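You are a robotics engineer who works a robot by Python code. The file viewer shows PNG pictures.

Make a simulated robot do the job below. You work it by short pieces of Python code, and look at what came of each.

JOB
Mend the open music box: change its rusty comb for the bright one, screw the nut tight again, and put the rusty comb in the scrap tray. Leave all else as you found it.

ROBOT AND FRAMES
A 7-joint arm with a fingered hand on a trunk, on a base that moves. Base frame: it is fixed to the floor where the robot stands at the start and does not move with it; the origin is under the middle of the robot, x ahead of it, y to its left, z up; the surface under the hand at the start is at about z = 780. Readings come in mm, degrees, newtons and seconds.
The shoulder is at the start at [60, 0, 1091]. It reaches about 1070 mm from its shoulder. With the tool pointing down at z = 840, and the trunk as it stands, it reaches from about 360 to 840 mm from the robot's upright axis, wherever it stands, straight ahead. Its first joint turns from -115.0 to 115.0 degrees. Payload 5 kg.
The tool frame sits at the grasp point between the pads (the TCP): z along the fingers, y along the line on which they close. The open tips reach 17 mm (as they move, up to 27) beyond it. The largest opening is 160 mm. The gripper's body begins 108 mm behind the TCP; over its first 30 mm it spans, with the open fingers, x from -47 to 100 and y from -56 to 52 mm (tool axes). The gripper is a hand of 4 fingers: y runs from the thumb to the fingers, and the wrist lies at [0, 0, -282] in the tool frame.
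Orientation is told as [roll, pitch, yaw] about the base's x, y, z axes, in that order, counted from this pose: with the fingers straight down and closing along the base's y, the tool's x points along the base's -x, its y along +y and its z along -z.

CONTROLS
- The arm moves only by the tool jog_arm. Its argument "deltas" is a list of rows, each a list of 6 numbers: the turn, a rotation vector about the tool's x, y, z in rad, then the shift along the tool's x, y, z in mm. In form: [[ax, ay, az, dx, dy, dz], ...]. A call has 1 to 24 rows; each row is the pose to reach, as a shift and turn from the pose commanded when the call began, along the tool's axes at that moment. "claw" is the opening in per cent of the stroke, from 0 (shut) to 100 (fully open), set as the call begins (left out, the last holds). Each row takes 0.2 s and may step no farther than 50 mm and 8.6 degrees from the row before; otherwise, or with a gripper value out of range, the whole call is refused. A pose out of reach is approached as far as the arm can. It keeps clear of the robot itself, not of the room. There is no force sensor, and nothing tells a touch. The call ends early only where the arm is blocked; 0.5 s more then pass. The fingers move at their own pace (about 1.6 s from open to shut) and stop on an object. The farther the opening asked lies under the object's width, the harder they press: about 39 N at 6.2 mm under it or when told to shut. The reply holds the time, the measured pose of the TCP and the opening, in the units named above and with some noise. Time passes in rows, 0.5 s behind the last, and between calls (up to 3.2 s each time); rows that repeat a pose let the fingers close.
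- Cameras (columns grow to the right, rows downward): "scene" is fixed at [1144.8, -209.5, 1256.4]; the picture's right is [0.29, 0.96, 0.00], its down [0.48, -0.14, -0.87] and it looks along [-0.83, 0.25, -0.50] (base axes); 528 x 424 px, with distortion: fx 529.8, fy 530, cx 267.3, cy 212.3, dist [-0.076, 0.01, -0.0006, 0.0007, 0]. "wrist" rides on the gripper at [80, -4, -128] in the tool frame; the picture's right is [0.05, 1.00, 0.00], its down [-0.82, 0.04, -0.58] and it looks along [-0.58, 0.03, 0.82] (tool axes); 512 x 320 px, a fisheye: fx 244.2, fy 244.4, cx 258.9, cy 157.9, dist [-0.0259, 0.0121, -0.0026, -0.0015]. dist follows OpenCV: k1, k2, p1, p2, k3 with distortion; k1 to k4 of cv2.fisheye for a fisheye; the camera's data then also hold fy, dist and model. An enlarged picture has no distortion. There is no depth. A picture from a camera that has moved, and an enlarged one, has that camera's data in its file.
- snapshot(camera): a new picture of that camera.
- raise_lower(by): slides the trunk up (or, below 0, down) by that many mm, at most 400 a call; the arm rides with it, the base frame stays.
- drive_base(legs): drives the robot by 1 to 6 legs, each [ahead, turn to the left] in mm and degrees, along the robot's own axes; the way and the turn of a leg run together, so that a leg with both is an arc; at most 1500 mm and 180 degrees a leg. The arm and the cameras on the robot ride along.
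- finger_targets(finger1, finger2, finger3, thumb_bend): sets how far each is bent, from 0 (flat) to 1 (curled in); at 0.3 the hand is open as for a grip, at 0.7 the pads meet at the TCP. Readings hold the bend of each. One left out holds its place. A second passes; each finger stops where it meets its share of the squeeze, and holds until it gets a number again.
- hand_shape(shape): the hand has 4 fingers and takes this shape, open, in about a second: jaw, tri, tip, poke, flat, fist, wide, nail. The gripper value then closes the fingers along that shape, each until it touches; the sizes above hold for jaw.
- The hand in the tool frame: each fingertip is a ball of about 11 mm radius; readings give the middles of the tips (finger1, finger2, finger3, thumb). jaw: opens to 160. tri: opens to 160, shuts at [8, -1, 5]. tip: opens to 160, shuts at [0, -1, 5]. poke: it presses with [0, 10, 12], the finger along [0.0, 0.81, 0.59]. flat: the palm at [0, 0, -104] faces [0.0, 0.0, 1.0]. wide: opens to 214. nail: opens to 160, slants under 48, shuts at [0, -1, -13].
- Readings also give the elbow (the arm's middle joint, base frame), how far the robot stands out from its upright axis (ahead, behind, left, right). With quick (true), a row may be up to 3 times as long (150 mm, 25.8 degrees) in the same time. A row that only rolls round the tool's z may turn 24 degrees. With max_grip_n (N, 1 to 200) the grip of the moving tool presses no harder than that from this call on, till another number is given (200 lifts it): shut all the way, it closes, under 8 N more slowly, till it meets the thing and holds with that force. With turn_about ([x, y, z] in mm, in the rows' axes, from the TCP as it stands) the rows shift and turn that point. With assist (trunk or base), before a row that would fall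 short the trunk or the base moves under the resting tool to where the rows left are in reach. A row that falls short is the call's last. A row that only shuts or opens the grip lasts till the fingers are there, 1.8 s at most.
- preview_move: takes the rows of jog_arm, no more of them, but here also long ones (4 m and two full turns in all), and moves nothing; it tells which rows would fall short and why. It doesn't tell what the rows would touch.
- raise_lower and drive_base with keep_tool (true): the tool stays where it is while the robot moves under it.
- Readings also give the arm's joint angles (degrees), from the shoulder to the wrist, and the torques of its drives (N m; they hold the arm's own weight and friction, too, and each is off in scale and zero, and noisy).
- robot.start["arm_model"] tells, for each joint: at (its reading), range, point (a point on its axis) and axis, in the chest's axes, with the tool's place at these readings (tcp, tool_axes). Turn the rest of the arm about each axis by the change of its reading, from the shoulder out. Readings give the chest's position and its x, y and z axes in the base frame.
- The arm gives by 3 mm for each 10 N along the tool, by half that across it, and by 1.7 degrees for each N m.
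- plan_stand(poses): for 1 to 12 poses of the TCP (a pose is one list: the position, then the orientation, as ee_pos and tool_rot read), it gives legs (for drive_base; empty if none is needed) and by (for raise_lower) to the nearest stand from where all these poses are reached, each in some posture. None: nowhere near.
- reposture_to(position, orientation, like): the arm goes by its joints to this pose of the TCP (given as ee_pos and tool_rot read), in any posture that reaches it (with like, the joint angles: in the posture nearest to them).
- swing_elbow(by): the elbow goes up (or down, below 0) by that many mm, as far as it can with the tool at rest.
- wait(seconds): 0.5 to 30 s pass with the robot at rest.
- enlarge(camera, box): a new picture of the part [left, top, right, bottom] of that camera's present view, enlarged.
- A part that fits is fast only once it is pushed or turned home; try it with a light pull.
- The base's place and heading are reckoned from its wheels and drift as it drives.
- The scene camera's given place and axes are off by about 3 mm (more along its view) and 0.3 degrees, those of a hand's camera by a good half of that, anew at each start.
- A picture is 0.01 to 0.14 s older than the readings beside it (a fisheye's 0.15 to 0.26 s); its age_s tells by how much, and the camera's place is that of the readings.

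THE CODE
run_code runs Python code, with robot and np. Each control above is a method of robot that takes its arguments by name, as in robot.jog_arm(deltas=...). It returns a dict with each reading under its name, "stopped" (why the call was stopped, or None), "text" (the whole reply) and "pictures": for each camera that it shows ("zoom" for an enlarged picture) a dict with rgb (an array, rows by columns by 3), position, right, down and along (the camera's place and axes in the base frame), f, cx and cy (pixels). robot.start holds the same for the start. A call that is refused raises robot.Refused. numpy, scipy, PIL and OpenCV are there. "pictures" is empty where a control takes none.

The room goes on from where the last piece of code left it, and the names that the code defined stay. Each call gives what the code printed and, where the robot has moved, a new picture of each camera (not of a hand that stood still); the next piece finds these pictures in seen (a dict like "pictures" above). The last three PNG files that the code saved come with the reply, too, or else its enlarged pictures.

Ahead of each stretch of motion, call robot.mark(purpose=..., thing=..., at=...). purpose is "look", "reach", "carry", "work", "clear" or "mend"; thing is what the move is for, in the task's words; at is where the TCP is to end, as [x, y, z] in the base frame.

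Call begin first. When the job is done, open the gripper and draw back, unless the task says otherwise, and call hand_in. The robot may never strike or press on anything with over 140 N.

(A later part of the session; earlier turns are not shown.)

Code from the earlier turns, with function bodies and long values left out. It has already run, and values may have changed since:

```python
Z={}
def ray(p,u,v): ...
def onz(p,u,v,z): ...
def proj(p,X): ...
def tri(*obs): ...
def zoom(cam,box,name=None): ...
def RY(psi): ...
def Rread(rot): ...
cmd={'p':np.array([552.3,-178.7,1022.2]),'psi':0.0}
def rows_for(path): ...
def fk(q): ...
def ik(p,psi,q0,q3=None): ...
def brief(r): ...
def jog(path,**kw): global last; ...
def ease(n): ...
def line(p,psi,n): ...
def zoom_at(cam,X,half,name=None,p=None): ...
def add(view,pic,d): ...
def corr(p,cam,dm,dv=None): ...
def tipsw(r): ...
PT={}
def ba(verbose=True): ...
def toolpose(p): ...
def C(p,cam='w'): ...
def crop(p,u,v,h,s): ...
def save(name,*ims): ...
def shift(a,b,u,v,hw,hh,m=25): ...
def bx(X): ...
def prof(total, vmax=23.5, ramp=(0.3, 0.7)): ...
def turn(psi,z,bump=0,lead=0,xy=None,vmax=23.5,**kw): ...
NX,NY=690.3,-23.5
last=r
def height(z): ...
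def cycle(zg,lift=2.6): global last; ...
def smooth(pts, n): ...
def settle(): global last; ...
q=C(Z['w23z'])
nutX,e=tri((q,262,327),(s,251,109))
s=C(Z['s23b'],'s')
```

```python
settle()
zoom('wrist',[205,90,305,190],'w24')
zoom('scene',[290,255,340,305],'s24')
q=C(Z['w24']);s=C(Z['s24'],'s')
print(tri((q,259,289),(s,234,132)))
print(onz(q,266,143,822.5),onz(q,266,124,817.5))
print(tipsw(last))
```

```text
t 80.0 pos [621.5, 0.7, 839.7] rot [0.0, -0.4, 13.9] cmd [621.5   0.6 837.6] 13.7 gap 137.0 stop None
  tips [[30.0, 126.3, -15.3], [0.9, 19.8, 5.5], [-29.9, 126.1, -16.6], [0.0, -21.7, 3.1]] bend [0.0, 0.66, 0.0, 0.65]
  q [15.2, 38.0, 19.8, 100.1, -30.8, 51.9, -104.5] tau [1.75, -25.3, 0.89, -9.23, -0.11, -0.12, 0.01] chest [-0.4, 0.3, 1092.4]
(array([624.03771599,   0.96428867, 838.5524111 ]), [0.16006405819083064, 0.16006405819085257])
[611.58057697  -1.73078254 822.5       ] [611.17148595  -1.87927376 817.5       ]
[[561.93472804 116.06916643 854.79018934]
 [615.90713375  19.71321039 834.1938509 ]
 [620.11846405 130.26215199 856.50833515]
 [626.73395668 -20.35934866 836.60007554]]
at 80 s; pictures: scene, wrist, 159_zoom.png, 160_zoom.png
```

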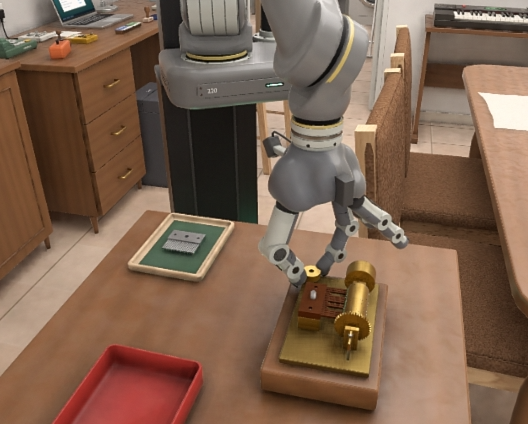

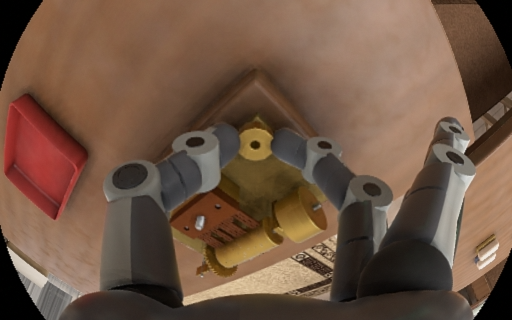

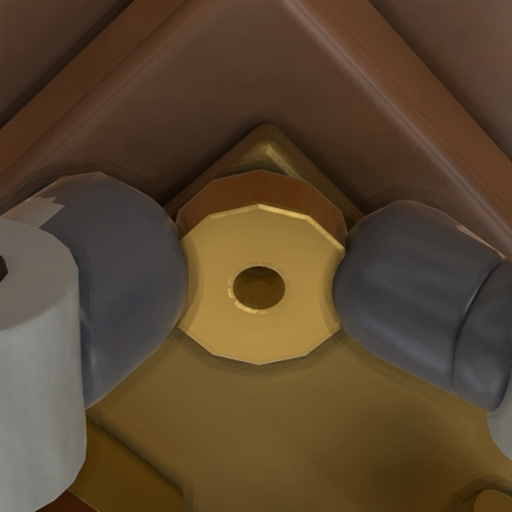

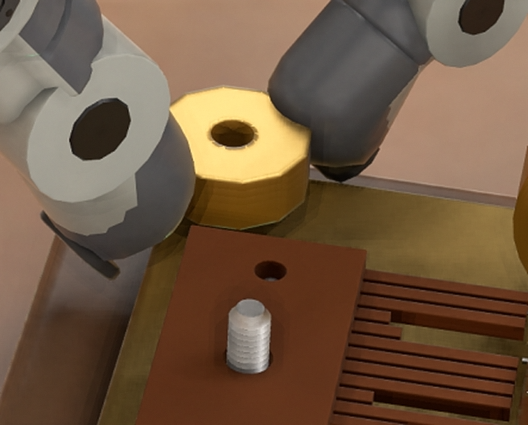

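```python
NUTPARK=np.array([621.5,0.6,839.7])
axv=np.array([np.cos(np.radians(-30.6)),np.sin(np.radians(-30.6)),0]);ayv=np.array([-axv[1],axv[0],0])
G=np.array([690.2,-23.2,855.3])+4*ayv
robot.mark(purpose='clear',thing='nut',at=[621.5,0.6,868])
r=jog([([621.5,0.6,839],13.7),([621.5,0.6,840.5],13.7),([621.5,0.6,848],13.7),([622,0.5,862],13.7),([626,-0.5,876],17)],claw=46)
robot.mark(purpose='reach',thing='rusty comb',at=list(map(float,G)))
r=jog(smooth([(660,-10,892,38),(G[0]-1,G[1],884,58),(G[0],G[1],G[2],59.4)],14))
zoom('wrist',[180,70,340,230],'w25')
zoom('scene',[270,245,370,345],'s25')
```

```text
t 81.5 pos [625.3, -0.3, 876.1] rot [0.1, -0.1, 17.0] cmd [626.   -0.5 876. ] 17.0 gap 72.4 stop None
  tips [[30.1, 124.6, -14.9], [-0.1, 46.9, 6.1], [-30.4, 125.3, -15.4], [0.3, -49.2, 3.6]] bend [0.01, 0.52, 0.01, 0.52]
  q [16.3, 35.3, 21.3, 98.5, -31.4, 57.6, -110.3] tau [1.44, -28.44, 2.21, -11.59, -0.11, 0.26, -0.11] chest [0.1, 0.5, 1092.4]
max step 12.1 7.2
t 84.5 pos [691.9, -20.2, 855.2] rot [-0.1, 0.3, 59.6] cmd [692.2 -19.8 855.3] 59.4 gap 72.9 stop None
  tips [[30.1, 124.6, -14.9], [-0.1, 46.9, 6.1], [-30.4, 125.3, -15.4], [0.3, -49.2, 3.6]] bend [0.01, 0.52, 0.01, 0.52]
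  q [19.7, 46.9, 27.3, 83.6, -41.9, 64.9, -153.1] tau [1.29, -33.23, 3.18, -11.17, -0.16, 0.1, -0.02] chest [0.2, 0.3, 1092.4]
at 84 s; pictures: scene, wrist, 164_zoom.png, 165_zoom.png
```

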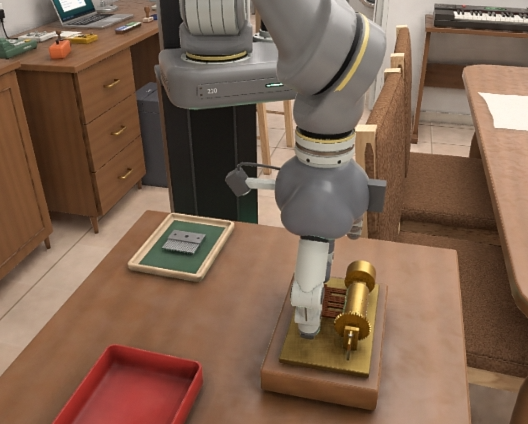

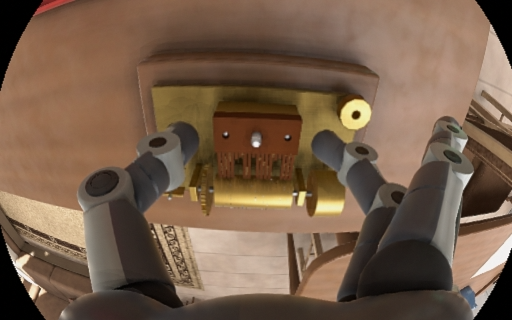

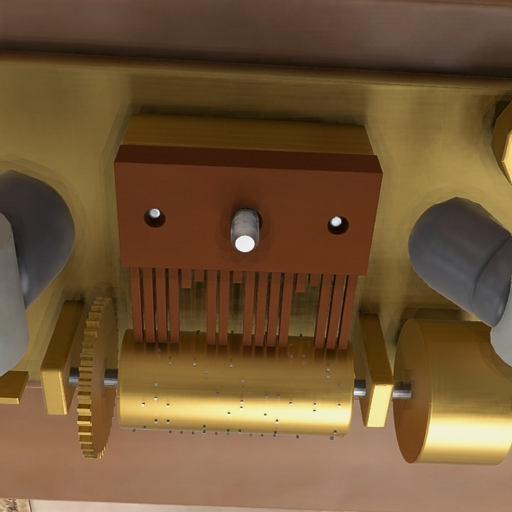

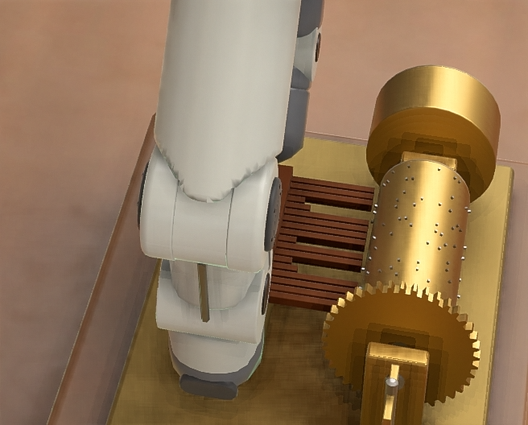

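```python
G2=G-1.2*axv
r=jog([(G2,59.4)],claw=28,max_grip_n=14)
r=robot.finger_targets(finger1=0,finger3=0);last=r;brief(r)
REF=dict(last)
zoom('wrist',[195,85,320,210],'w26')
zoom('wrist',[210,100,260,150],'w26a')
zoom('wrist',[260,100,310,150],'w26b')
```

```text
t 85.1 pos [691.1, -20.2, 853.9] rot [-0.2, 0.3, 59.6] cmd [691.2 -19.1 855.3] 59.4 gap 56.5 stop None
  tips [[30.1, 124.6, -14.9], [0.3, 39.8, 6.4], [-30.4, 125.3, -15.4], [0.6, -40.7, 4.2]] bend [0.01, 0.56, 0.01, 0.56]
  q [19.7, 46.7, 27.3, 83.9, -41.9, 64.7, -152.9] tau [2.02, -33.48, 3.23, -11.86, -0.06, 0.44, -0.1] chest [0.1, 0.3, 1092.4]
t 86.1 pos [690.8, -19.9, 853.9] rot [-0.2, 0.3, 59.6] cmd [691.2 -19.1 855.3] 59.4 gap 150.1 stop None
  tips [[30.2, 122.4, -13.1], [-0.1, 34.6, 6.5], [-30.3, 123.1, -13.6], [-0.3, -38.3, 3.9]] bend [0.02, 0.58, 0.02, 0.57]
  q [19.7, 46.7, 27.3, 84.0, -41.9, 64.6, -152.9] tau [1.46, -33.55, 3.14, -11.55, -0.03, -0.02, -0.05] chest [0.1, 0.4, 1092.4]
at 86 s; pictures: scene, wrist, 169_zoom.png, 170_zoom.png, 171_zoom.png
```

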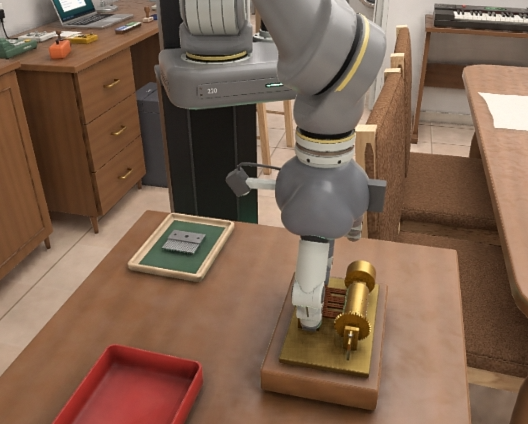

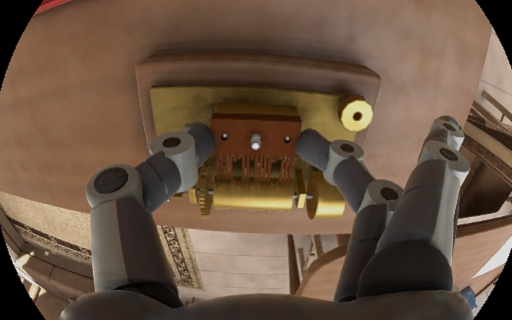

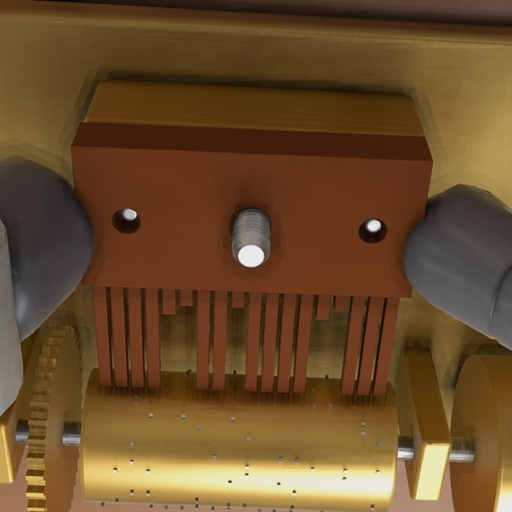

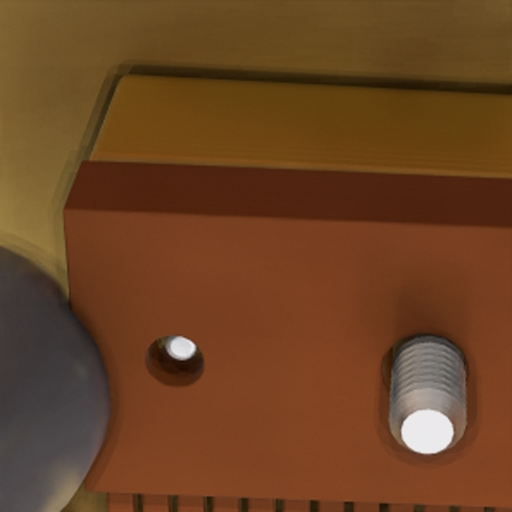

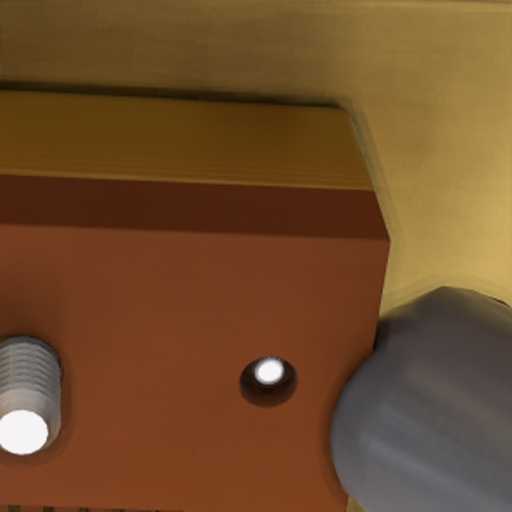

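```python
robot.mark(purpose='carry',thing='rusty comb',at=[float(G2[0]),float(G2[1]),885])
r=jog(smooth([(G2[0],G2[1],885,59.4)],9))
zoom('wrist',[195,85,320,210],'w27')
zoom('scene',[270,235,370,335],'s27')
```

```text
max step 4.7 0.0
t 88.1 pos [690.3, -18.4, 884.8] rot [-0.2, 0.2, 59.6] cmd [691.2 -19.1 885. ] 59.4 gap 150.0 stop None
  tips [[30.2, 122.4, -13.1], [-0.1, 34.6, 6.5], [-29.6, 121.6, -13.4], [-0.3, -38.3, 3.9]] bend [0.02, 0.58, 0.02, 0.57]
  q [20.1, 44.2, 28.0, 83.6, -41.6, 67.8, -154.7] tau [2.14, -33.81, 3.48, -12.45, 0.0, 0.26, -0.09] chest [0.2, 0.3, 1092.4]
at 88 s; pictures: scene, wrist, 174_zoom.png, 175_zoom.png
```

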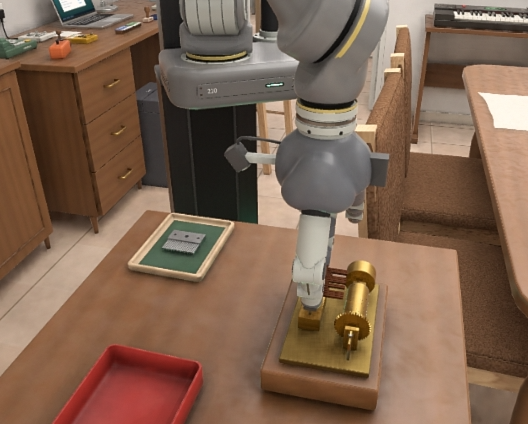

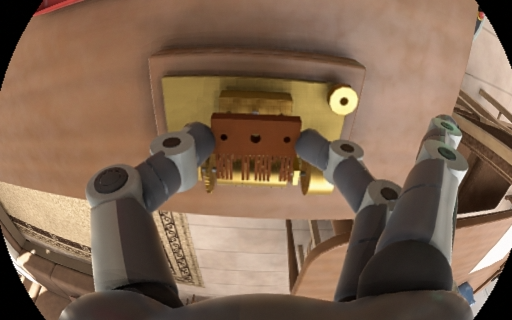

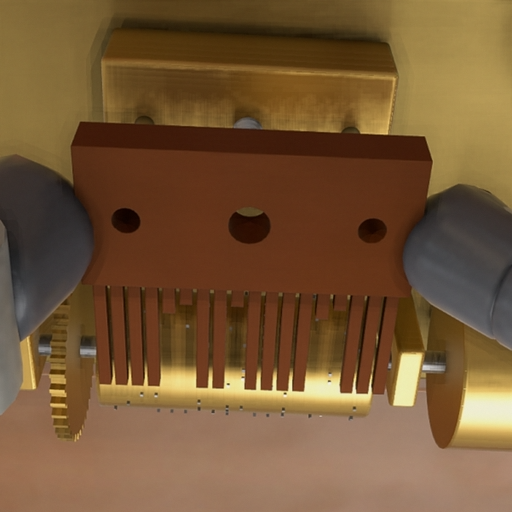

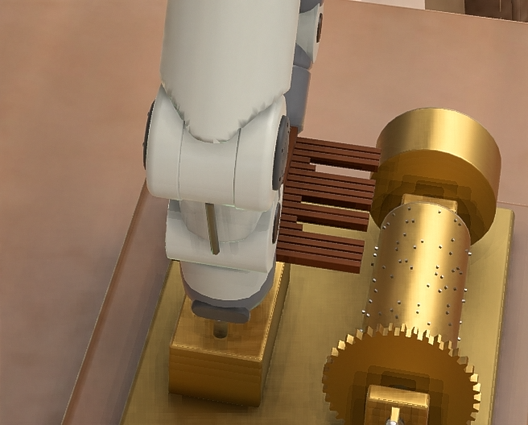

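```python
PARK=np.array([592,-198,800.])
robot.mark(purpose='carry',thing='rusty comb',at=list(map(float,PARK)))
r=jog(smooth([(668,-62,895,40),(612,-165,868,-12),(592,-198,826,-31),(592,-198,807,-31.7)],20))
zoom('scene',[160,250,290,380],'s28')
zoom('wrist',[175,75,335,215],'w28')
zoom('scene',[290,280,340,335],'s28b')
```

```text
max step 24.2 10.5
Traceback (most recent call last):
  File "code47", line 4, in <module>
    r=jog(smooth([(668,-62,895,40),(612,-165,868,-12),(592,-198,826,-31),(592,-198,807,-31.7)],20))
  File "code7", line 15, in jog
    r=robot.jog_arm(deltas=rows_for(path),**kw)
Refused: row 8 steps farther than a row can; nothing moved
at 88 s; pictures: scene, wrist
```

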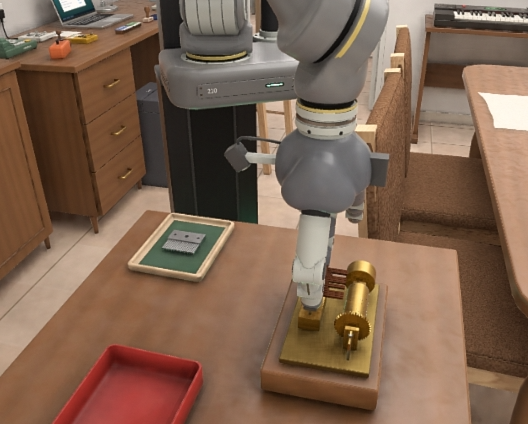

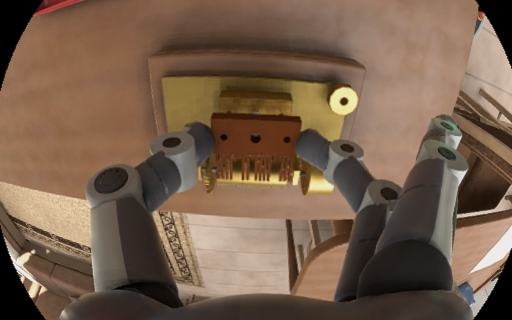

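```python
def smooth(pts,n):
    from scipy.interpolate import PchipInterpolator
    P=np.array([[*cmd['p'],cmd['psi']]]+[list(p) for p in pts],float)
    d=np.r_[0,np.cumsum(np.maximum(np.linalg.norm(np.diff(P[:,:3],axis=0),axis=1),np.abs(np.diff(P[:,3]))*3)**0.65)]
    f=PchipInterpolator(d/d[-1],P)
    while True:
        t=np.arange(1,n+1)/n;s=0.25*t+0.75*(0.5-0.5*np.cos(np.pi*t))
        Q=f(s);A=np.vstack([P[:1],Q])
        a,b=np.linalg.norm(np.diff(A[:,:3],axis=0),axis=1).max(),np.abs(np.diff(A[:,3])).max()
        if a<48 and b<8.4: break
        n+=1
    print('rows',n,'max step',a.round(1),b.round(1))
    return [(q[:3],q[3]) for q in Q]
r=jog(smooth([(668,-62,895,38),(612,-165,868,-5),(592,-198,826,-27),(592,-198,807,-31.7)],20))
zoom('scene',[160,250,290,380],'s28')
zoom('wrist',[175,75,335,215],'w28')
zoom('scene',[290,280,340,335],'s28b')
```

```text
rows 20 max step 24.8 8.3
t 92.5 pos [591.5, -196.7, 805.1] rot [0.0, 0.0, -31.6] cmd [ 592. -198.  807.] -31.7 gap 150.1 stop None
  tips [[30.2, 122.4, -13.1], [-0.1, 34.6, 6.5], [-29.6, 121.6, -13.4], [-0.3, -38.3, 3.9]] bend [0.02, 0.58, 0.02, 0.57]
  q [26.7, 40.7, 8.3, 99.0, -20.5, 47.5, -85.0] tau [2.06, -31.63, -0.25, -10.95, -0.03, 0.02, -0.07] chest [0.3, 0.2, 1092.4]
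at 93 s; pictures: scene, wrist, 180_zoom.png, 181_zoom.png, 182_zoom.png
```

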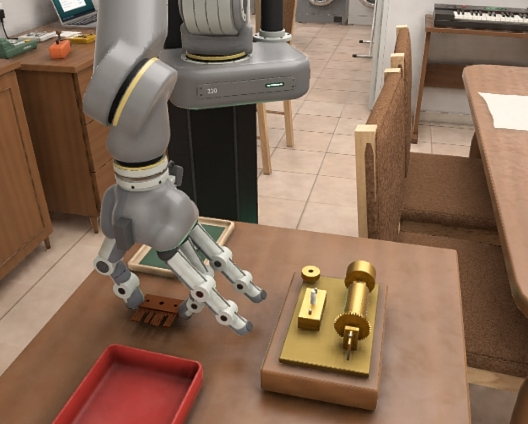

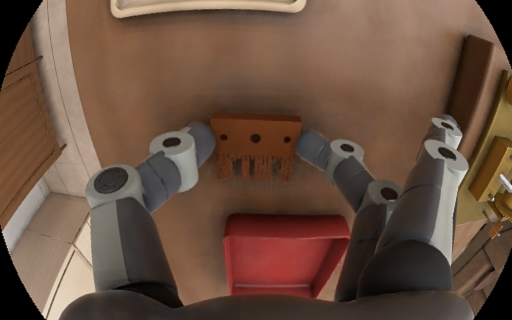

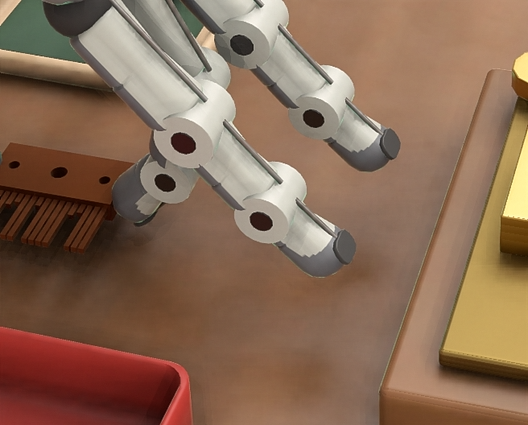

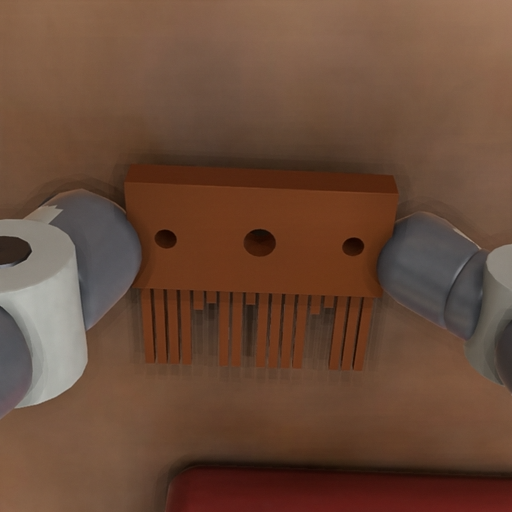

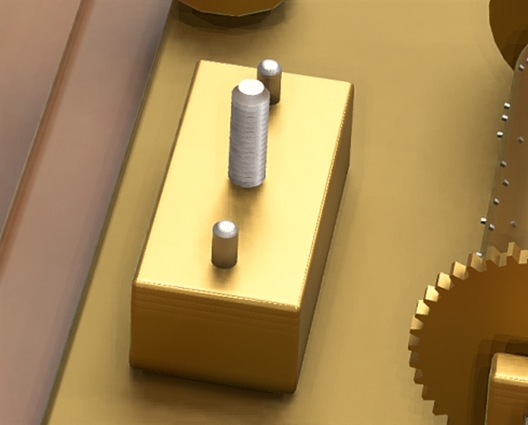

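```python
r=jog([([592,-198,803.5],-31.7),([592,-198,801],-31.7),([592,-198,799.5],-31.7)])
zoom('scene',[110,270,200,345],'s29')
zoom('scene',[112,275,152,320],'s29b')
print(tipsw(r))
```

```text
t 93.4 pos [591.5, -196.5, 799.3] rot [0.0, 0.0, -31.6] cmd [ 592.  -198.   799.5] -31.7 gap 150.3 stop None
  tips [[30.2, 122.4, -13.1], [-0.1, 34.6, 6.5], [-29.6, 121.6, -13.4], [-0.3, -38.3, 3.9]] bend [0.02, 0.58, 0.02, 0.57]
  q [26.7, 41.3, 8.2, 99.2, -20.5, 46.5, -84.6] tau [2.32, -32.55, -0.47, -10.55, 0.04, -0.02, -0.02] chest [0.1, 0.3, 1092.4]
[[ 629.91372148  -76.4242489   812.4       ]
 [ 609.71508504 -167.08264667  792.8       ]
 [ 680.42780342 -108.43998762  812.7       ]
 [ 571.68685788 -229.27833735  795.4       ]]
at 93 s; pictures: scene, wrist, 185_zoom.png, 186_zoom.png
```

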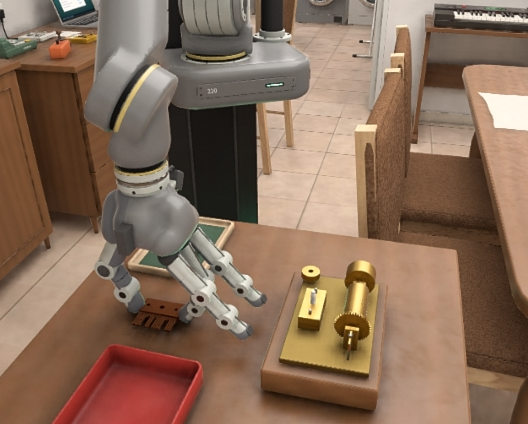

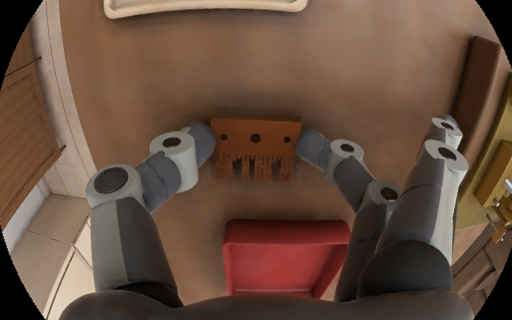

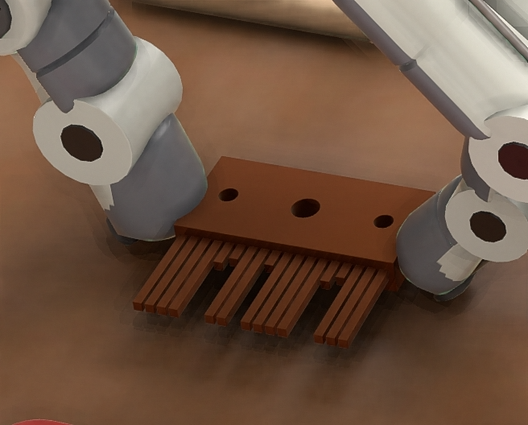

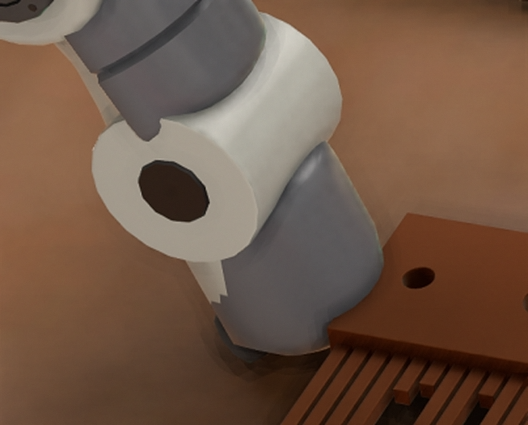

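```python
r=jog([([592,-198,797],-31.7),([592,-198,796.7],-31.7)])
zoom('scene',[110,270,200,345],'s30')
print(tipsw(r))
print(shift(Z['s29'],Z['s30'],305,208,30,22),shift(Z['s29'],Z['s30'],82,143,30,30),shift(Z['s29'],Z['s30'],487,224,26,26),Z['s30']['f'])
```

```text
t 93.9 pos [591.6, -196.6, 798.8] rot [0.0, -0.1, -31.6] cmd [ 592.  -198.   796.7] -31.7 gap 150.3 stop None
  tips [[30.2, 122.4, -13.1], [-0.1, 34.6, 6.5], [-29.6, 121.6, -13.4], [-0.3, -38.3, 3.9]] bend [0.02, 0.58, 0.02, 0.57]
  q [26.7, 41.4, 8.2, 99.1, -20.5, 46.4, -84.6] tau [1.16, -28.99, -0.49, -10.06, -0.07, -0.25, 0.01] chest [-0.3, 0.4, 1092.5]
[[ 629.99428694  -76.51229269  811.84727113]
 [ 609.82474744 -167.18859102  792.30018443]
 [ 680.50784534 -108.52770933  812.25164131]
 [ 571.79265501 -229.38190377  794.90052954]]
(0.55, 1.98, 0.99) (0.76, 2.28, 0.99) (0.37, 2.14, 0.99) 2942.8
at 94 s; pictures: scene, wrist, 189_zoom.png
```

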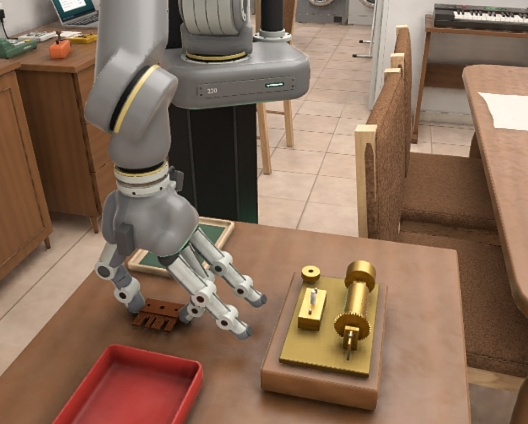

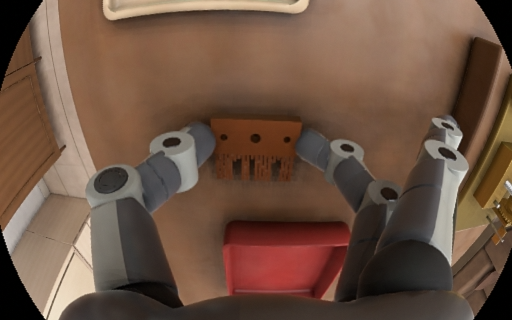

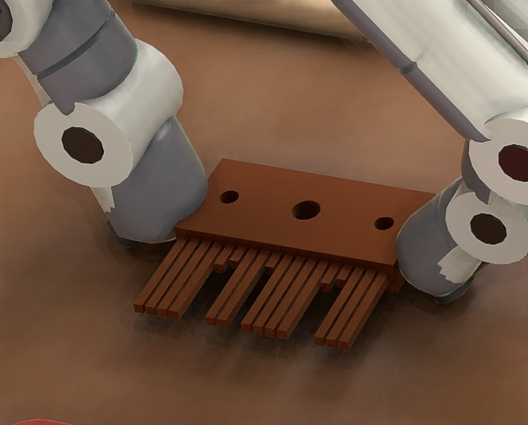

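```python
robot.mark(purpose='clear',thing='rusty comb',at=[592,-198,830])
r=jog([([592,-198,798.2],-31.7),([592,-198,798.6],-31.7),([592,-198,798.8],-31.7)],claw=36)
zoom('scene',[110,270,200,345],'s31')
zoom('wrist',[175,75,335,215],'w31')
print(shift(Z['s30'],Z['s31'],305,210,30,22,45))
```

```text
t 94.6 pos [591.1, -197.7, 798.5] rot [0.1, 0.0, -31.6] cmd [ 592.  -198.   798.8] -31.7 gap 55.5 stop None
  tips [[29.8, 123.9, -13.8], [0.2, 37.4, 6.2], [-29.4, 122.8, -12.3], [0.2, -41.3, 4.0]] bend [0.02, 0.57, 0.02, 0.56]
  q [26.8, 41.4, 8.3, 99.1, -20.4, 46.5, -84.8] tau [1.72, -29.72, -0.41, -10.3, 0.02, 0.0, 0.04] chest [0.1, 0.3, 1092.3]
(-5.21, 13.17, 0.99)
at 95 s; pictures: scene, wrist, 192_zoom.png, 193_zoom.png
```

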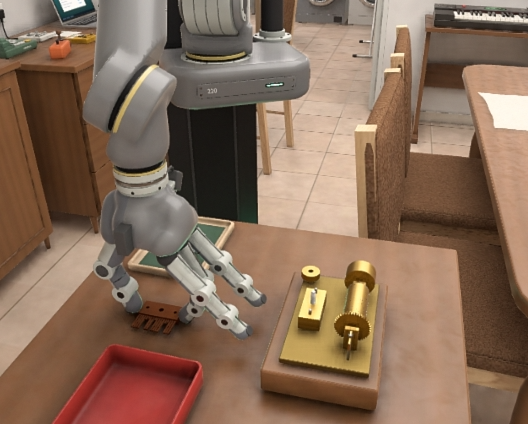

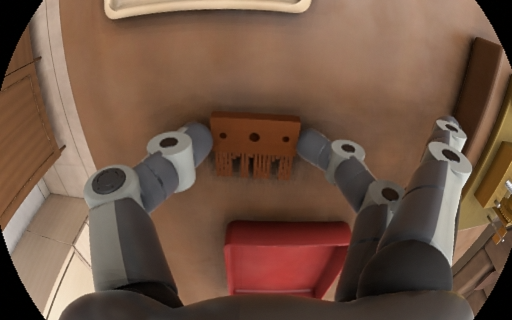

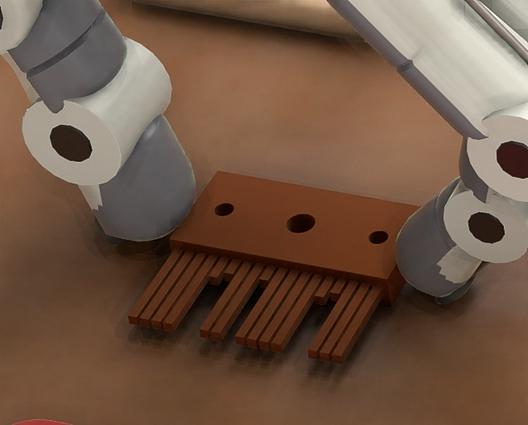

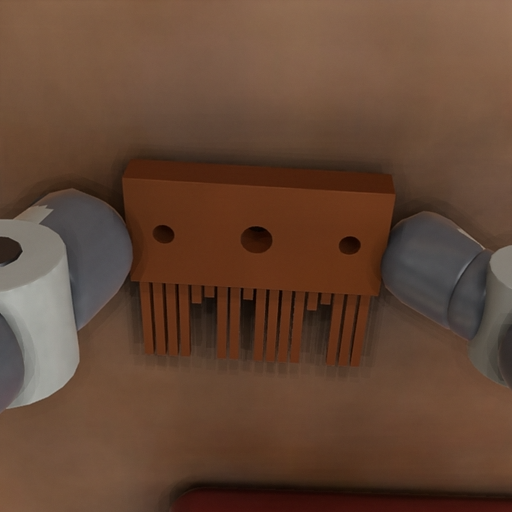

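```python
settle()
zoom('scene',[110,270,200,345],'s32')
zoom('wrist',[175,75,335,215],'w32')
print(shift(Z['s30'],Z['s32'],305,210,30,22,45),shift(Z['w31'],Z['w32'],257,239,30,22,45))
zoom('wrist',[95,0,325,40],'w32t')
```

```text
t 95.1 pos [591.1, -197.6, 798.4] rot [0.0, 0.0, -31.6] cmd [ 592.  -198.   798.8] -31.7 gap 56.8 stop None
  tips [[29.8, 123.9, -13.8], [0.4, 37.6, 5.1], [-29.4, 122.8, -12.3], [0.2, -41.3, 4.0]] bend [0.02, 0.56, 0.03, 0.56]
  q [26.8, 41.4, 8.3, 99.1, -20.4, 46.5, -84.8] tau [1.97, -30.38, -0.07, -10.1, 0.05, 0.03, -0.05] chest [0.1, 0.3, 1092.4]
(-5.21, 13.16, 0.99) (-0.66, -9.61, 0.98)
at 95 s; pictures: scene, wrist, 196_zoom.png, 197_zoom.png, 198_zoom.png
```

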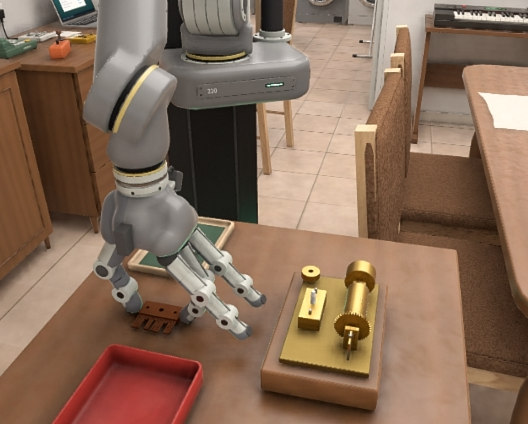

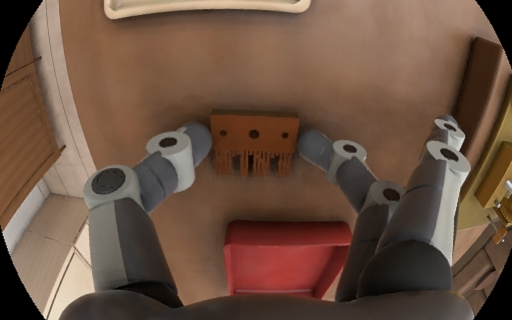

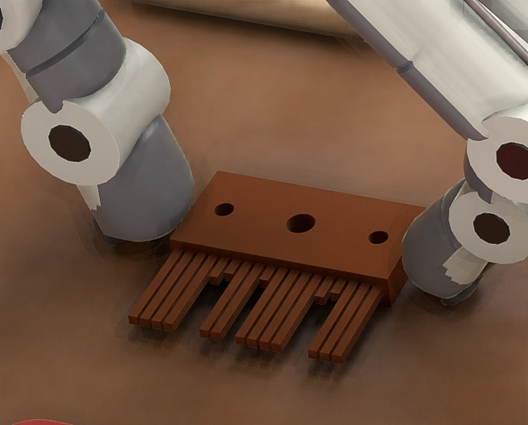

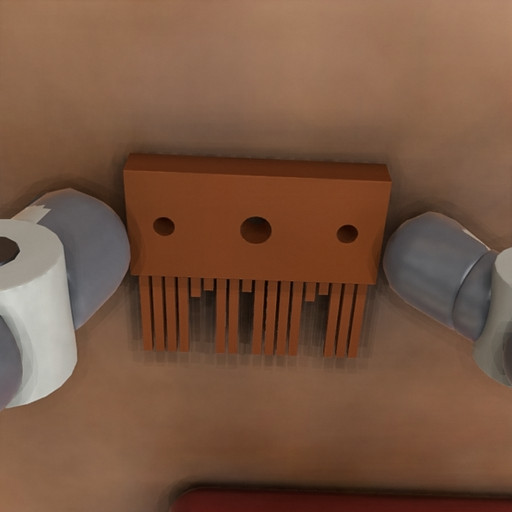

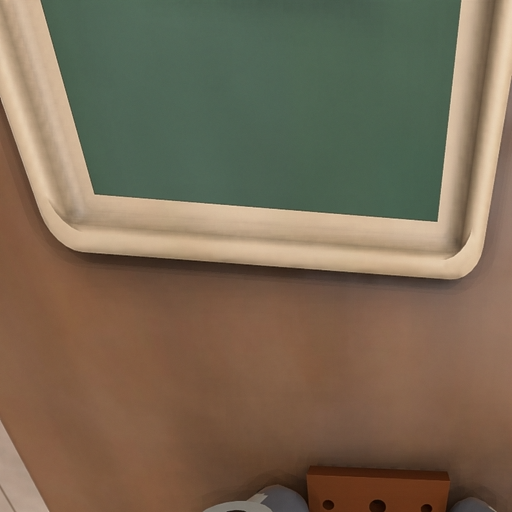

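```python
q=C(Z['w32']);s=C(Z['s32'],'s')
for a,b in [((256,230),(301,223)),((164,226),(224,209)),((347,234),(378,237)),((125,170),(217,171)),((375,284),(386,279))]:
    print(tri((q,*a),(s,*b)))
print(tipsw(last), last['ee_pos'])
q=C(Z['w32t']);s=C(Z['tray0'],'s');w0=C(Z['wtray0'])
print('feltL',tri((q,94,194),(s,44,302),(w0,78,158)))
print('feltR',tri((q,438,221),(s,315,347),(w0,289,332)))
print('rimR',tri((q,465,254),(s,331,358),(w0,293,362)))
print('rimL',tri((q,55,213),(s,12,305),(w0,49,166)))
u=np.array([0.52,0.854,0])
for nm,(a,b),z in [('inner foot R',(468,130),786),('rim top R',(487,130),794),('rim out R',(500,130),790),('felt R',(447,130),786.8),('felt L',(76,130),786.8),('inner foot L',(50,130),786),('rim top L',(20,130),794)]:
    print(nm,(onz(q,a,b,z)@u).round(1))
print(PT['n0']@u)
```

```text
(array([ 586.01241527, -196.98385851,  789.57072549]), [0.06556987926860965, 0.0655698792685314])
(array([ 575.463781  , -214.08958126,  789.57913515]), [0.10694489737982324, 0.10694489737976766])
(array([ 596.51472853, -180.00806148,  789.60598784]), [0.11967133330312389, 0.11967133330300717])
(array([ 560.52223483, -214.12798587,  789.38980438]), [0.3141659353136745, 0.3141659353137884])
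(array([ 611.69414313, -180.1603346 ,  789.50647239]), [0.2810746892265159, 0.28107468922651085])
[[ 630.64039111  -76.45625286  812.2       ]
 [ 610.46117929 -165.36547291  793.3       ]
 [ 680.48624112 -108.41311812  810.7       ]
 [ 569.2890367  -232.6715252   794.4       ]] [591.1, -197.6, 798.4]
feltL (array([ 466.39995662, -217.4471662 ,  786.68079028]), [0.6022226731886182, 0.2709688093165217, 0.4227018137220668])
feltR (array([ 516.08596081, -138.06434914,  786.54839509]), [0.46131939007663064, 0.19704450993154388, 0.4557047402154344])
rimR (array([ 526.27455862, -134.92032838,  788.81281077]), [0.43076546511921227, 0.06469348600775324, 0.46255594050544735])
rimL (array([ 467.77219092, -227.46322377,  790.09986586]), [3.0208218876598663, 1.516492980842393, 1.8770255597842014])
inner foot R 155.7
rim top R 159.1
rim out R 163.0
felt R 150.2
felt L 56.6
inner foot L 49.5
rim top L 47.2
105.05031235663624
at 95 s; pictures: none, as the robot has not moved
```

```python
RUST=np.array([586.0,-197.0,789.6])
tv=np.array([np.cos(np.radians(-31.35)),np.sin(np.radians(-31.35)),0]);uv=np.array([-tv[1],tv[0],0])
B=PT['n0']+4.4*tv+0.6*uv+[0.5,-0.6,0]
print(B)
path=[([592,-198,799.5],-31.7)]
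sv=dict(cmd);cmd['p']=np.array([592,-198,799.5])
path+=smooth([(590,-197,826,-31.7),(510,-168,850,-31.5),(B[0]+2,B[1]-1,838,-31.35),(B[0],B[1],819,-31.35)],15)
cmd.update(sv)
print(robot.preview_move(deltas=rows_for(path))['text'])
robot.mark(purpose='reach',thing='bright comb',at=[float(B[0]),float(B[1]),805])
r=jog(path,claw=39.5)
settle()
zoom('wrist',[175,60,335,220],'w33')
zoom('scene',[140,205,230,280],'s33')
```

```text
[ 429.87412725 -138.33454499  795.81491102]
rows 15 max step 29.0 0.1
every row is in reach
fingertips at the last pose, as now bent (base frame): [[468.0, -16.0, 832.0], [449.0, -105.0, 812.0], [519.0, -48.0, 831.0], [408.0, -173.0, 814.0]]
t 98.9 pos [430.4, -138.3, 819.5] rot [0.0, 0.0, -31.6] cmd [ 429.9 -138.3  819. ] -31.4 gap 63.4 stop None
  tips [[29.8, 122.1, -13.5], [0.3, 42.0, 6.4], [-29.8, 124.8, -15.3], [0.2, -43.3, 4.0]] bend [0.02, 0.54, 0.01, 0.54]
  q [29.2, 22.5, 9.5, 131.1, -15.7, 31.1, -79.8] tau [1.33, -20.24, -1.2, -8.19, 0.0, 0.02, 0.02] chest [0.1, 0.2, 1092.4]
t 99.4 pos [430.4, -138.0, 819.5] rot [0.0, 0.0, -31.6] cmd [ 429.9 -138.3  819. ] -31.4 gap 63.4 stop None
  tips [[29.8, 122.1, -13.5], [0.3, 42.0, 6.4], [-29.8, 124.8, -15.3], [0.2, -43.3, 4.0]] bend [0.02, 0.54, 0.01, 0.54]
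  q [29.2, 22.4, 9.5, 131.2, -15.7, 31.1, -79.8] tau [1.97, -21.49, -1.2, -9.04, 0.02, 0.09, 0.11] chest [0.1, 0.3, 1092.4]
at 99 s; pictures: scene, wrist, 203_zoom.png, 204_zoom.png
```

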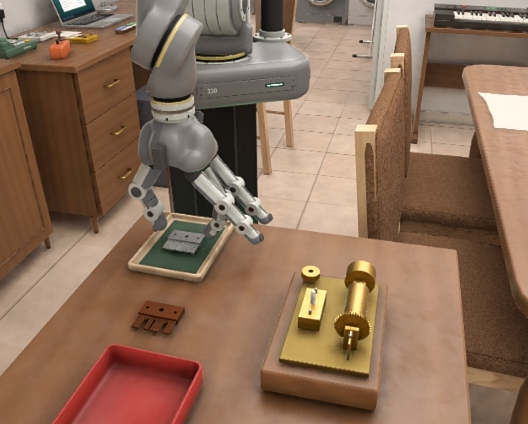

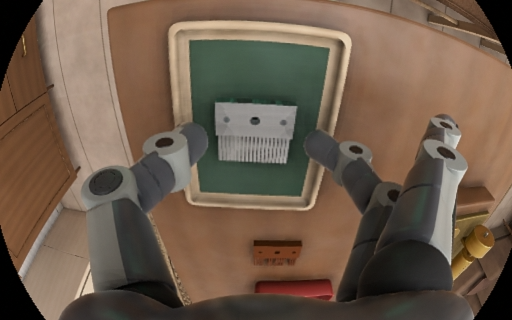

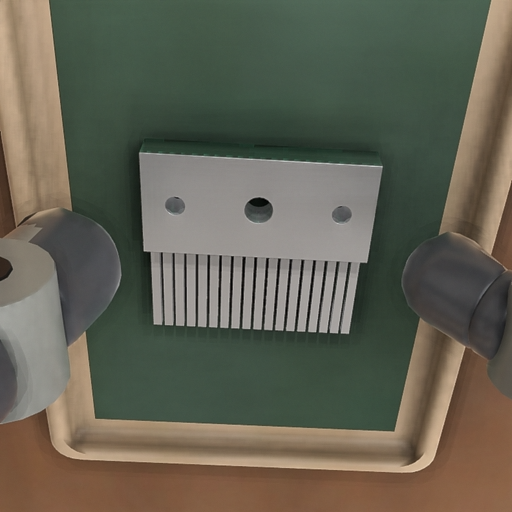

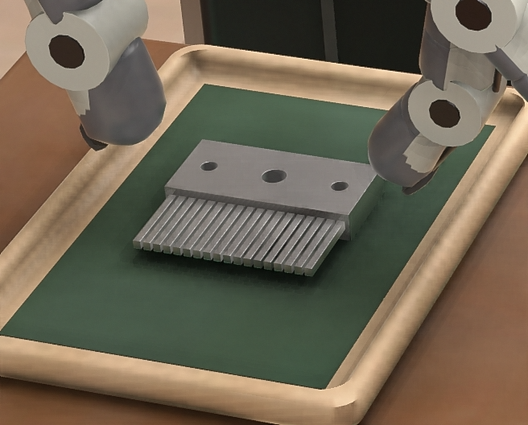

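```python
q=C(Z['w33']);s=C(Z['s33'],'s')
P0,Rt=np.array(last['ee_pos']),Rread(last['tool_rot'])
pts=[]
for a,b in [((259,210),(274,176)),((175,205),(209,166)),((341.5,214),(339.5,186)),((139,152),(201,139)),((383,166),None),((144,251),(164,188)),((367,263),(349,216))]:
    X=onz(q,*a,795.8);pts.append(X)
    print(X.round(2),(Rt.T@(X-P0)).round(2), tri((q,*a),(s,*b)) if b else '')
d=pts[2]-pts[1];print(np.degrees(np.arctan2(d[1],d[0])),np.linalg.norm(d))
d=pts[4]-pts[3];print(np.degrees(np.arctan2(d[1],d[0])),np.linalg.norm(d))
q=C(Z['w26']);P0,Rt=np.array(REF['ee_pos']),Rread(REF['tool_rot'])
for a in [(126,220),(373,231),(72,146),(432,160)]:
    X=onz(q,*a,851.3);print(X.round(2),(Rt.T@(X-P0)).round(2))
```

```text
[ 425.21 -136.55  795.8 ] [ 5.18 -1.48 23.7 ] (array([ 425.20965323, -136.20645103,  795.90496577]), [0.31329137074840424, 0.3132913707483894])
[ 414.48 -153.46  795.8 ] [  5.46 -21.51  23.7 ] (array([ 414.46632268, -153.11200516,  795.94830975]), [0.2902450195441688, 0.29024501954418225])
[ 435.64 -119.67  795.8 ] [ 5.15 18.36 23.7 ] (array([ 435.71037659, -119.33473656,  795.74856811]), [0.3451960041791634, 0.34519600417916324])
[ 399.41 -153.41  795.8 ] [ 18.32 -29.36  23.7 ] (array([ 399.38686303, -153.14963118,  795.99865585]), [0.18162037360650804, 0.18162037360643887])
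[ 429.1  -106.06  795.8 ] [17.84 26.53 23.7 ] 
[ 421.37 -167.08  795.8 ] [ -7.55 -29.5   23.7 ] (array([ 421.519356  , -166.89770994,  795.52108254]), [0.2945855189962477, 0.2945855189963455])
[ 451.1  -119.87  795.8 ] [-8.13 26.29 23.7 ] (array([ 451.31821894, -119.5409409 ,  795.52154143]), [0.3694292472373236, 0.3694292472373034])
57.949490706314585 39.8717640114916
57.90954285056932 55.892574457911465
[707.1  -33.26 851.3 ] [  3.26 -20.8    2.69]
[672.45 -12.98 851.3 ] [ 3.3  19.34  2.55]
[707.48 -48.21 851.3 ] [ 15.97 -28.7    2.78]
[659.2  -20.52 851.3 ] [16.51 26.95  2.59]
at 99 s; pictures: none, as the robot has not moved
```

```python
B2=B-0.8*tv-0.8*uv
r=jog(smooth([(B2[0],B2[1],804.3,-31.85)],5))
r=jog([(cmd['p'],cmd['psi'])],claw=28,max_grip_n=9)
r=robot.finger_targets(finger1=0,finger3=0);last=r;brief(r)
zoom('wrist',[175,75,335,215],'w34')
zoom('scene',[145,210,225,275],'s34')
print(tipsw(r))
```

```text
rows 5 max step 4.2 0.1
t 100.9 pos [429.9, -138.9, 804.0] rot [0.0, -0.1, -31.6] cmd [ 428.8 -138.6  804.3] -31.9 gap 63.4 stop None
  tips [[29.8, 122.1, -13.5], [0.3, 42.0, 6.4], [-29.8, 124.8, -15.3], [0.2, -43.3, 4.0]] bend [0.02, 0.54, 0.01, 0.54]
  q [28.7, 24.7, 8.8, 131.3, -15.8, 28.3, -78.4] tau [1.78, -20.37, -1.3, -8.19, 0.0, 0.26, -0.04] chest [0.0, 0.4, 1092.4]
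t 102.2 pos [430.0, -138.9, 804.3] rot [0.0, 0.0, -31.6] cmd [ 428.8 -138.6  804.3] -31.9 gap 50.8 stop None
  tips [[29.3, 111.9, -4.9], [0.5, 36.0, 5.6], [-29.3, 114.2, -6.1], [-0.4, -37.2, 3.6]] bend [0.11, 0.58, 0.11, 0.57]
  q [28.7, 24.6, 8.8, 131.3, -15.8, 28.4, -78.4] tau [1.59, -21.88, -0.86, -7.43, 0.03, 0.16, -0.01] chest [0.0, 0.3, 1092.4]
t 103.1 pos [430.0, -138.9, 804.4] rot [0.0, 0.0, -31.6] cmd [ 428.8 -138.6  804.3] -31.9 gap 137.5 stop None
  tips [[29.3, 111.9, -4.9], [-0.2, 33.8, 5.8], [-29.4, 123.0, -12.7], [-0.4, -37.2, 3.6]] bend [0.13, 0.58, 0.03, 0.57]
  q [28.7, 24.6, 8.8, 131.3, -15.8, 28.4, -78.5] tau [1.99, -21.02, -1.69, -6.9, -0.09, 0.16, 0.07] chest [0.0, 0.3, 1092.4]
[[ 463.67842371  -28.23896902  809.3       ]
 [ 447.88106901 -110.21642681  798.6       ]
 [ 519.4910383   -49.54277274  817.1       ]
 [ 410.84841507 -170.79383631  800.8       ]]
at 103 s; pictures: scene, wrist, 209_zoom.png, 210_zoom.png
```

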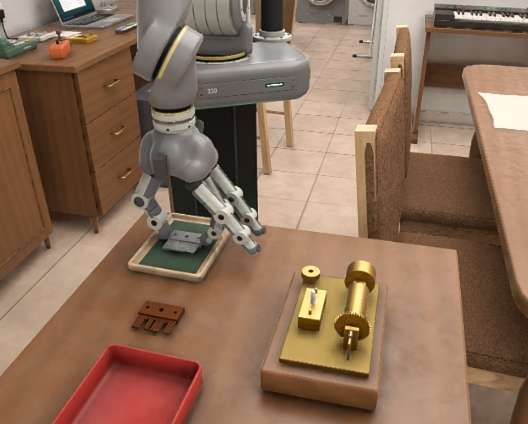

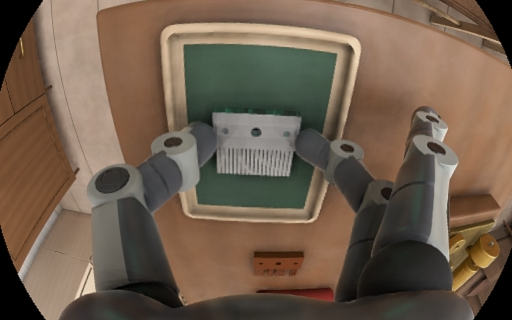

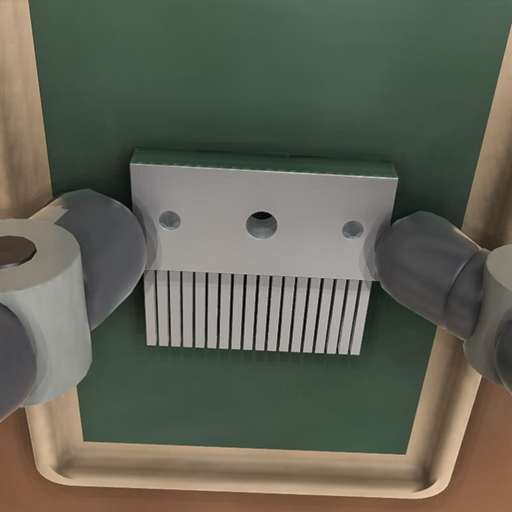

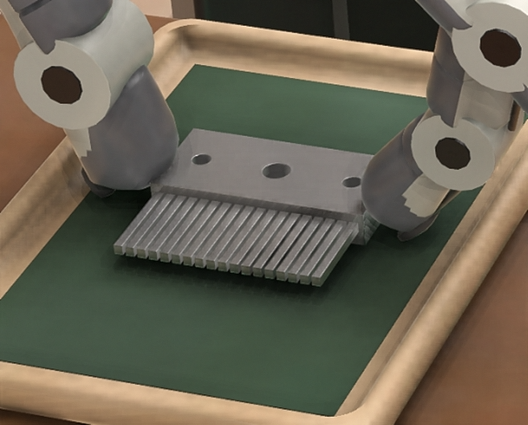

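```python
robot.mark(purpose='carry',thing='bright comb',at=[691.5,-19.5,860])
r=jog(smooth([(B2[0],B2[1],817,-31.85)],5))
zoom('wrist',[175,75,335,215],'w35')
zoom('scene',[145,200,225,265],'s35')
print([shift(Z['w34'],Z['w35'],u,v,22,18) for u,v in [(262,225),(170,219),(353,230),(160,340),(350,348)]])
```

```text
rows 5 max step 3.6 0.0
t 104.6 pos [428.3, -138.6, 816.7] rot [0.0, 0.0, -31.6] cmd [ 428.8 -138.6  817. ] -31.9 gap 135.8 stop None
  tips [[30.2, 114.1, -6.1], [-0.4, 29.8, 5.4], [-29.4, 123.0, -12.7], [-0.8, -33.2, 3.1]] bend [0.09, 0.61, 0.02, 0.59]
  q [29.2, 22.8, 9.4, 131.3, -15.8, 30.5, -79.6] tau [1.59, -20.82, -1.34, -8.57, -0.02, 0.27, 0.03] chest [0.1, 0.3, 1092.4]
[(-3.0, -25.0, 0.96), (3.0, -25.0, 0.89), (-10.0, -25.0, 0.71), (3.0, -25.0, 0.77), (-8.0, -25.0, 0.77)]
at 105 s; pictures: scene, wrist, 213_zoom.png, 214_zoom.png
```

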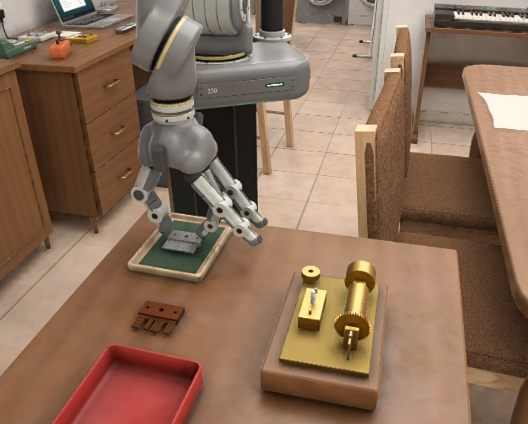

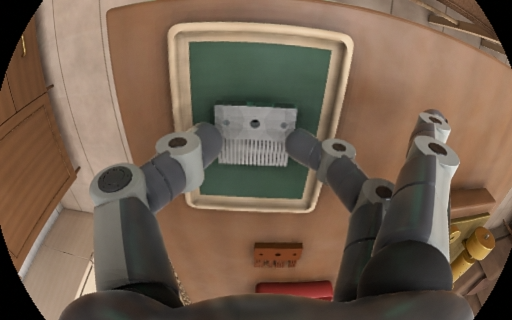

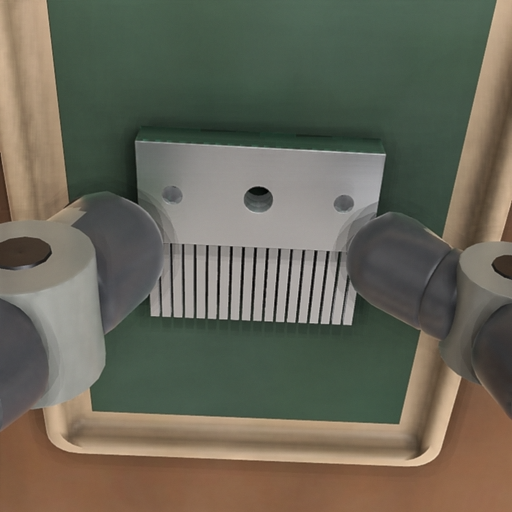

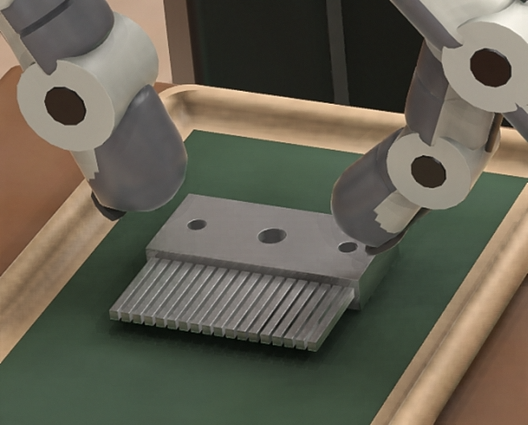

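```python
robot.mark(purpose='mend',thing='bright comb',at=[float(B2[0]),float(B2[1]),790])
r=jog([([B2[0],B2[1],822],-31.85),([B2[0],B2[1],827],-31.85)],claw=42)
r=robot.hand_shape(shape='nail');last=r;brief(r)
r=jog([([B2[0],B2[1],827],-31.85)],claw=39.5,max_grip_n=20)
zoom('wrist',[175,75,335,235],'w36')
zoom('scene',[125,175,245,275],'s36')
print(tipsw(r))
```

```text
t 105.5 pos [427.6, -137.4, 827.6] rot [0.0, -0.1, -31.6] cmd [ 428.8 -138.6  827. ] -31.9 gap 66.2 stop None
  tips [[30.1, 124.8, -14.9], [0.1, 44.1, 6.1], [-29.4, 123.0, -12.7], [0.3, -46.0, 3.6]] bend [0.01, 0.54, 0.02, 0.54]
  q [29.6, 21.2, 9.8, 131.4, -15.6, 32.2, -80.5] tau [2.31, -21.37, -1.17, -8.25, -0.04, 0.2, -0.04] chest [0.0, 0.4, 1092.4]
t 106.4 pos [427.7, -137.5, 827.4] rot [0.0, 0.0, -31.6] cmd [ 428.8 -138.6  827. ] -31.9 gap 159.1 stop None
  tips [[30.1, 124.8, -14.9], [-0.7, 89.2, 6.9], [-29.4, 123.0, -12.7], [-0.3, -91.4, 5.1]] bend [0.01, 0.31, 0.02, 0.31]
  q [29.6, 21.2, 9.8, 131.4, -15.6, 32.2, -80.5] tau [1.65, -20.09, -0.89, -8.51, 0.01, 0.13, 0.0] chest [0.1, 0.3, 1092.4]
t 108.8 pos [427.7, -137.5, 827.4] rot [0.0, 0.0, -31.6] cmd [ 428.8 -138.6  827. ] -31.9 gap 63.0 stop None
  tips [[30.0, 123.9, -13.9], [-0.6, 37.6, 0.1], [-29.4, 123.0, -12.7], [1.3, -42.0, -0.6]] bend [0.02, 0.58, 0.02, 0.5]
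  q [29.6, 21.2, 9.8, 131.4, -15.6, 32.2, -80.5] tau [2.44, -20.89, -1.41, -8.61, 0.0, 0.11, 0.03] chest [0.1, 0.3, 1092.4]
[[ 467.07004573  -16.25145568  841.3       ]
 [ 447.91290622 -105.78945882  827.3       ]
 [ 517.1910383   -48.14277274  840.1       ]
 [ 404.58534693 -172.59134956  828.        ]]
at 109 s; pictures: scene, wrist, 219_zoom.png, 220_zoom.png
```

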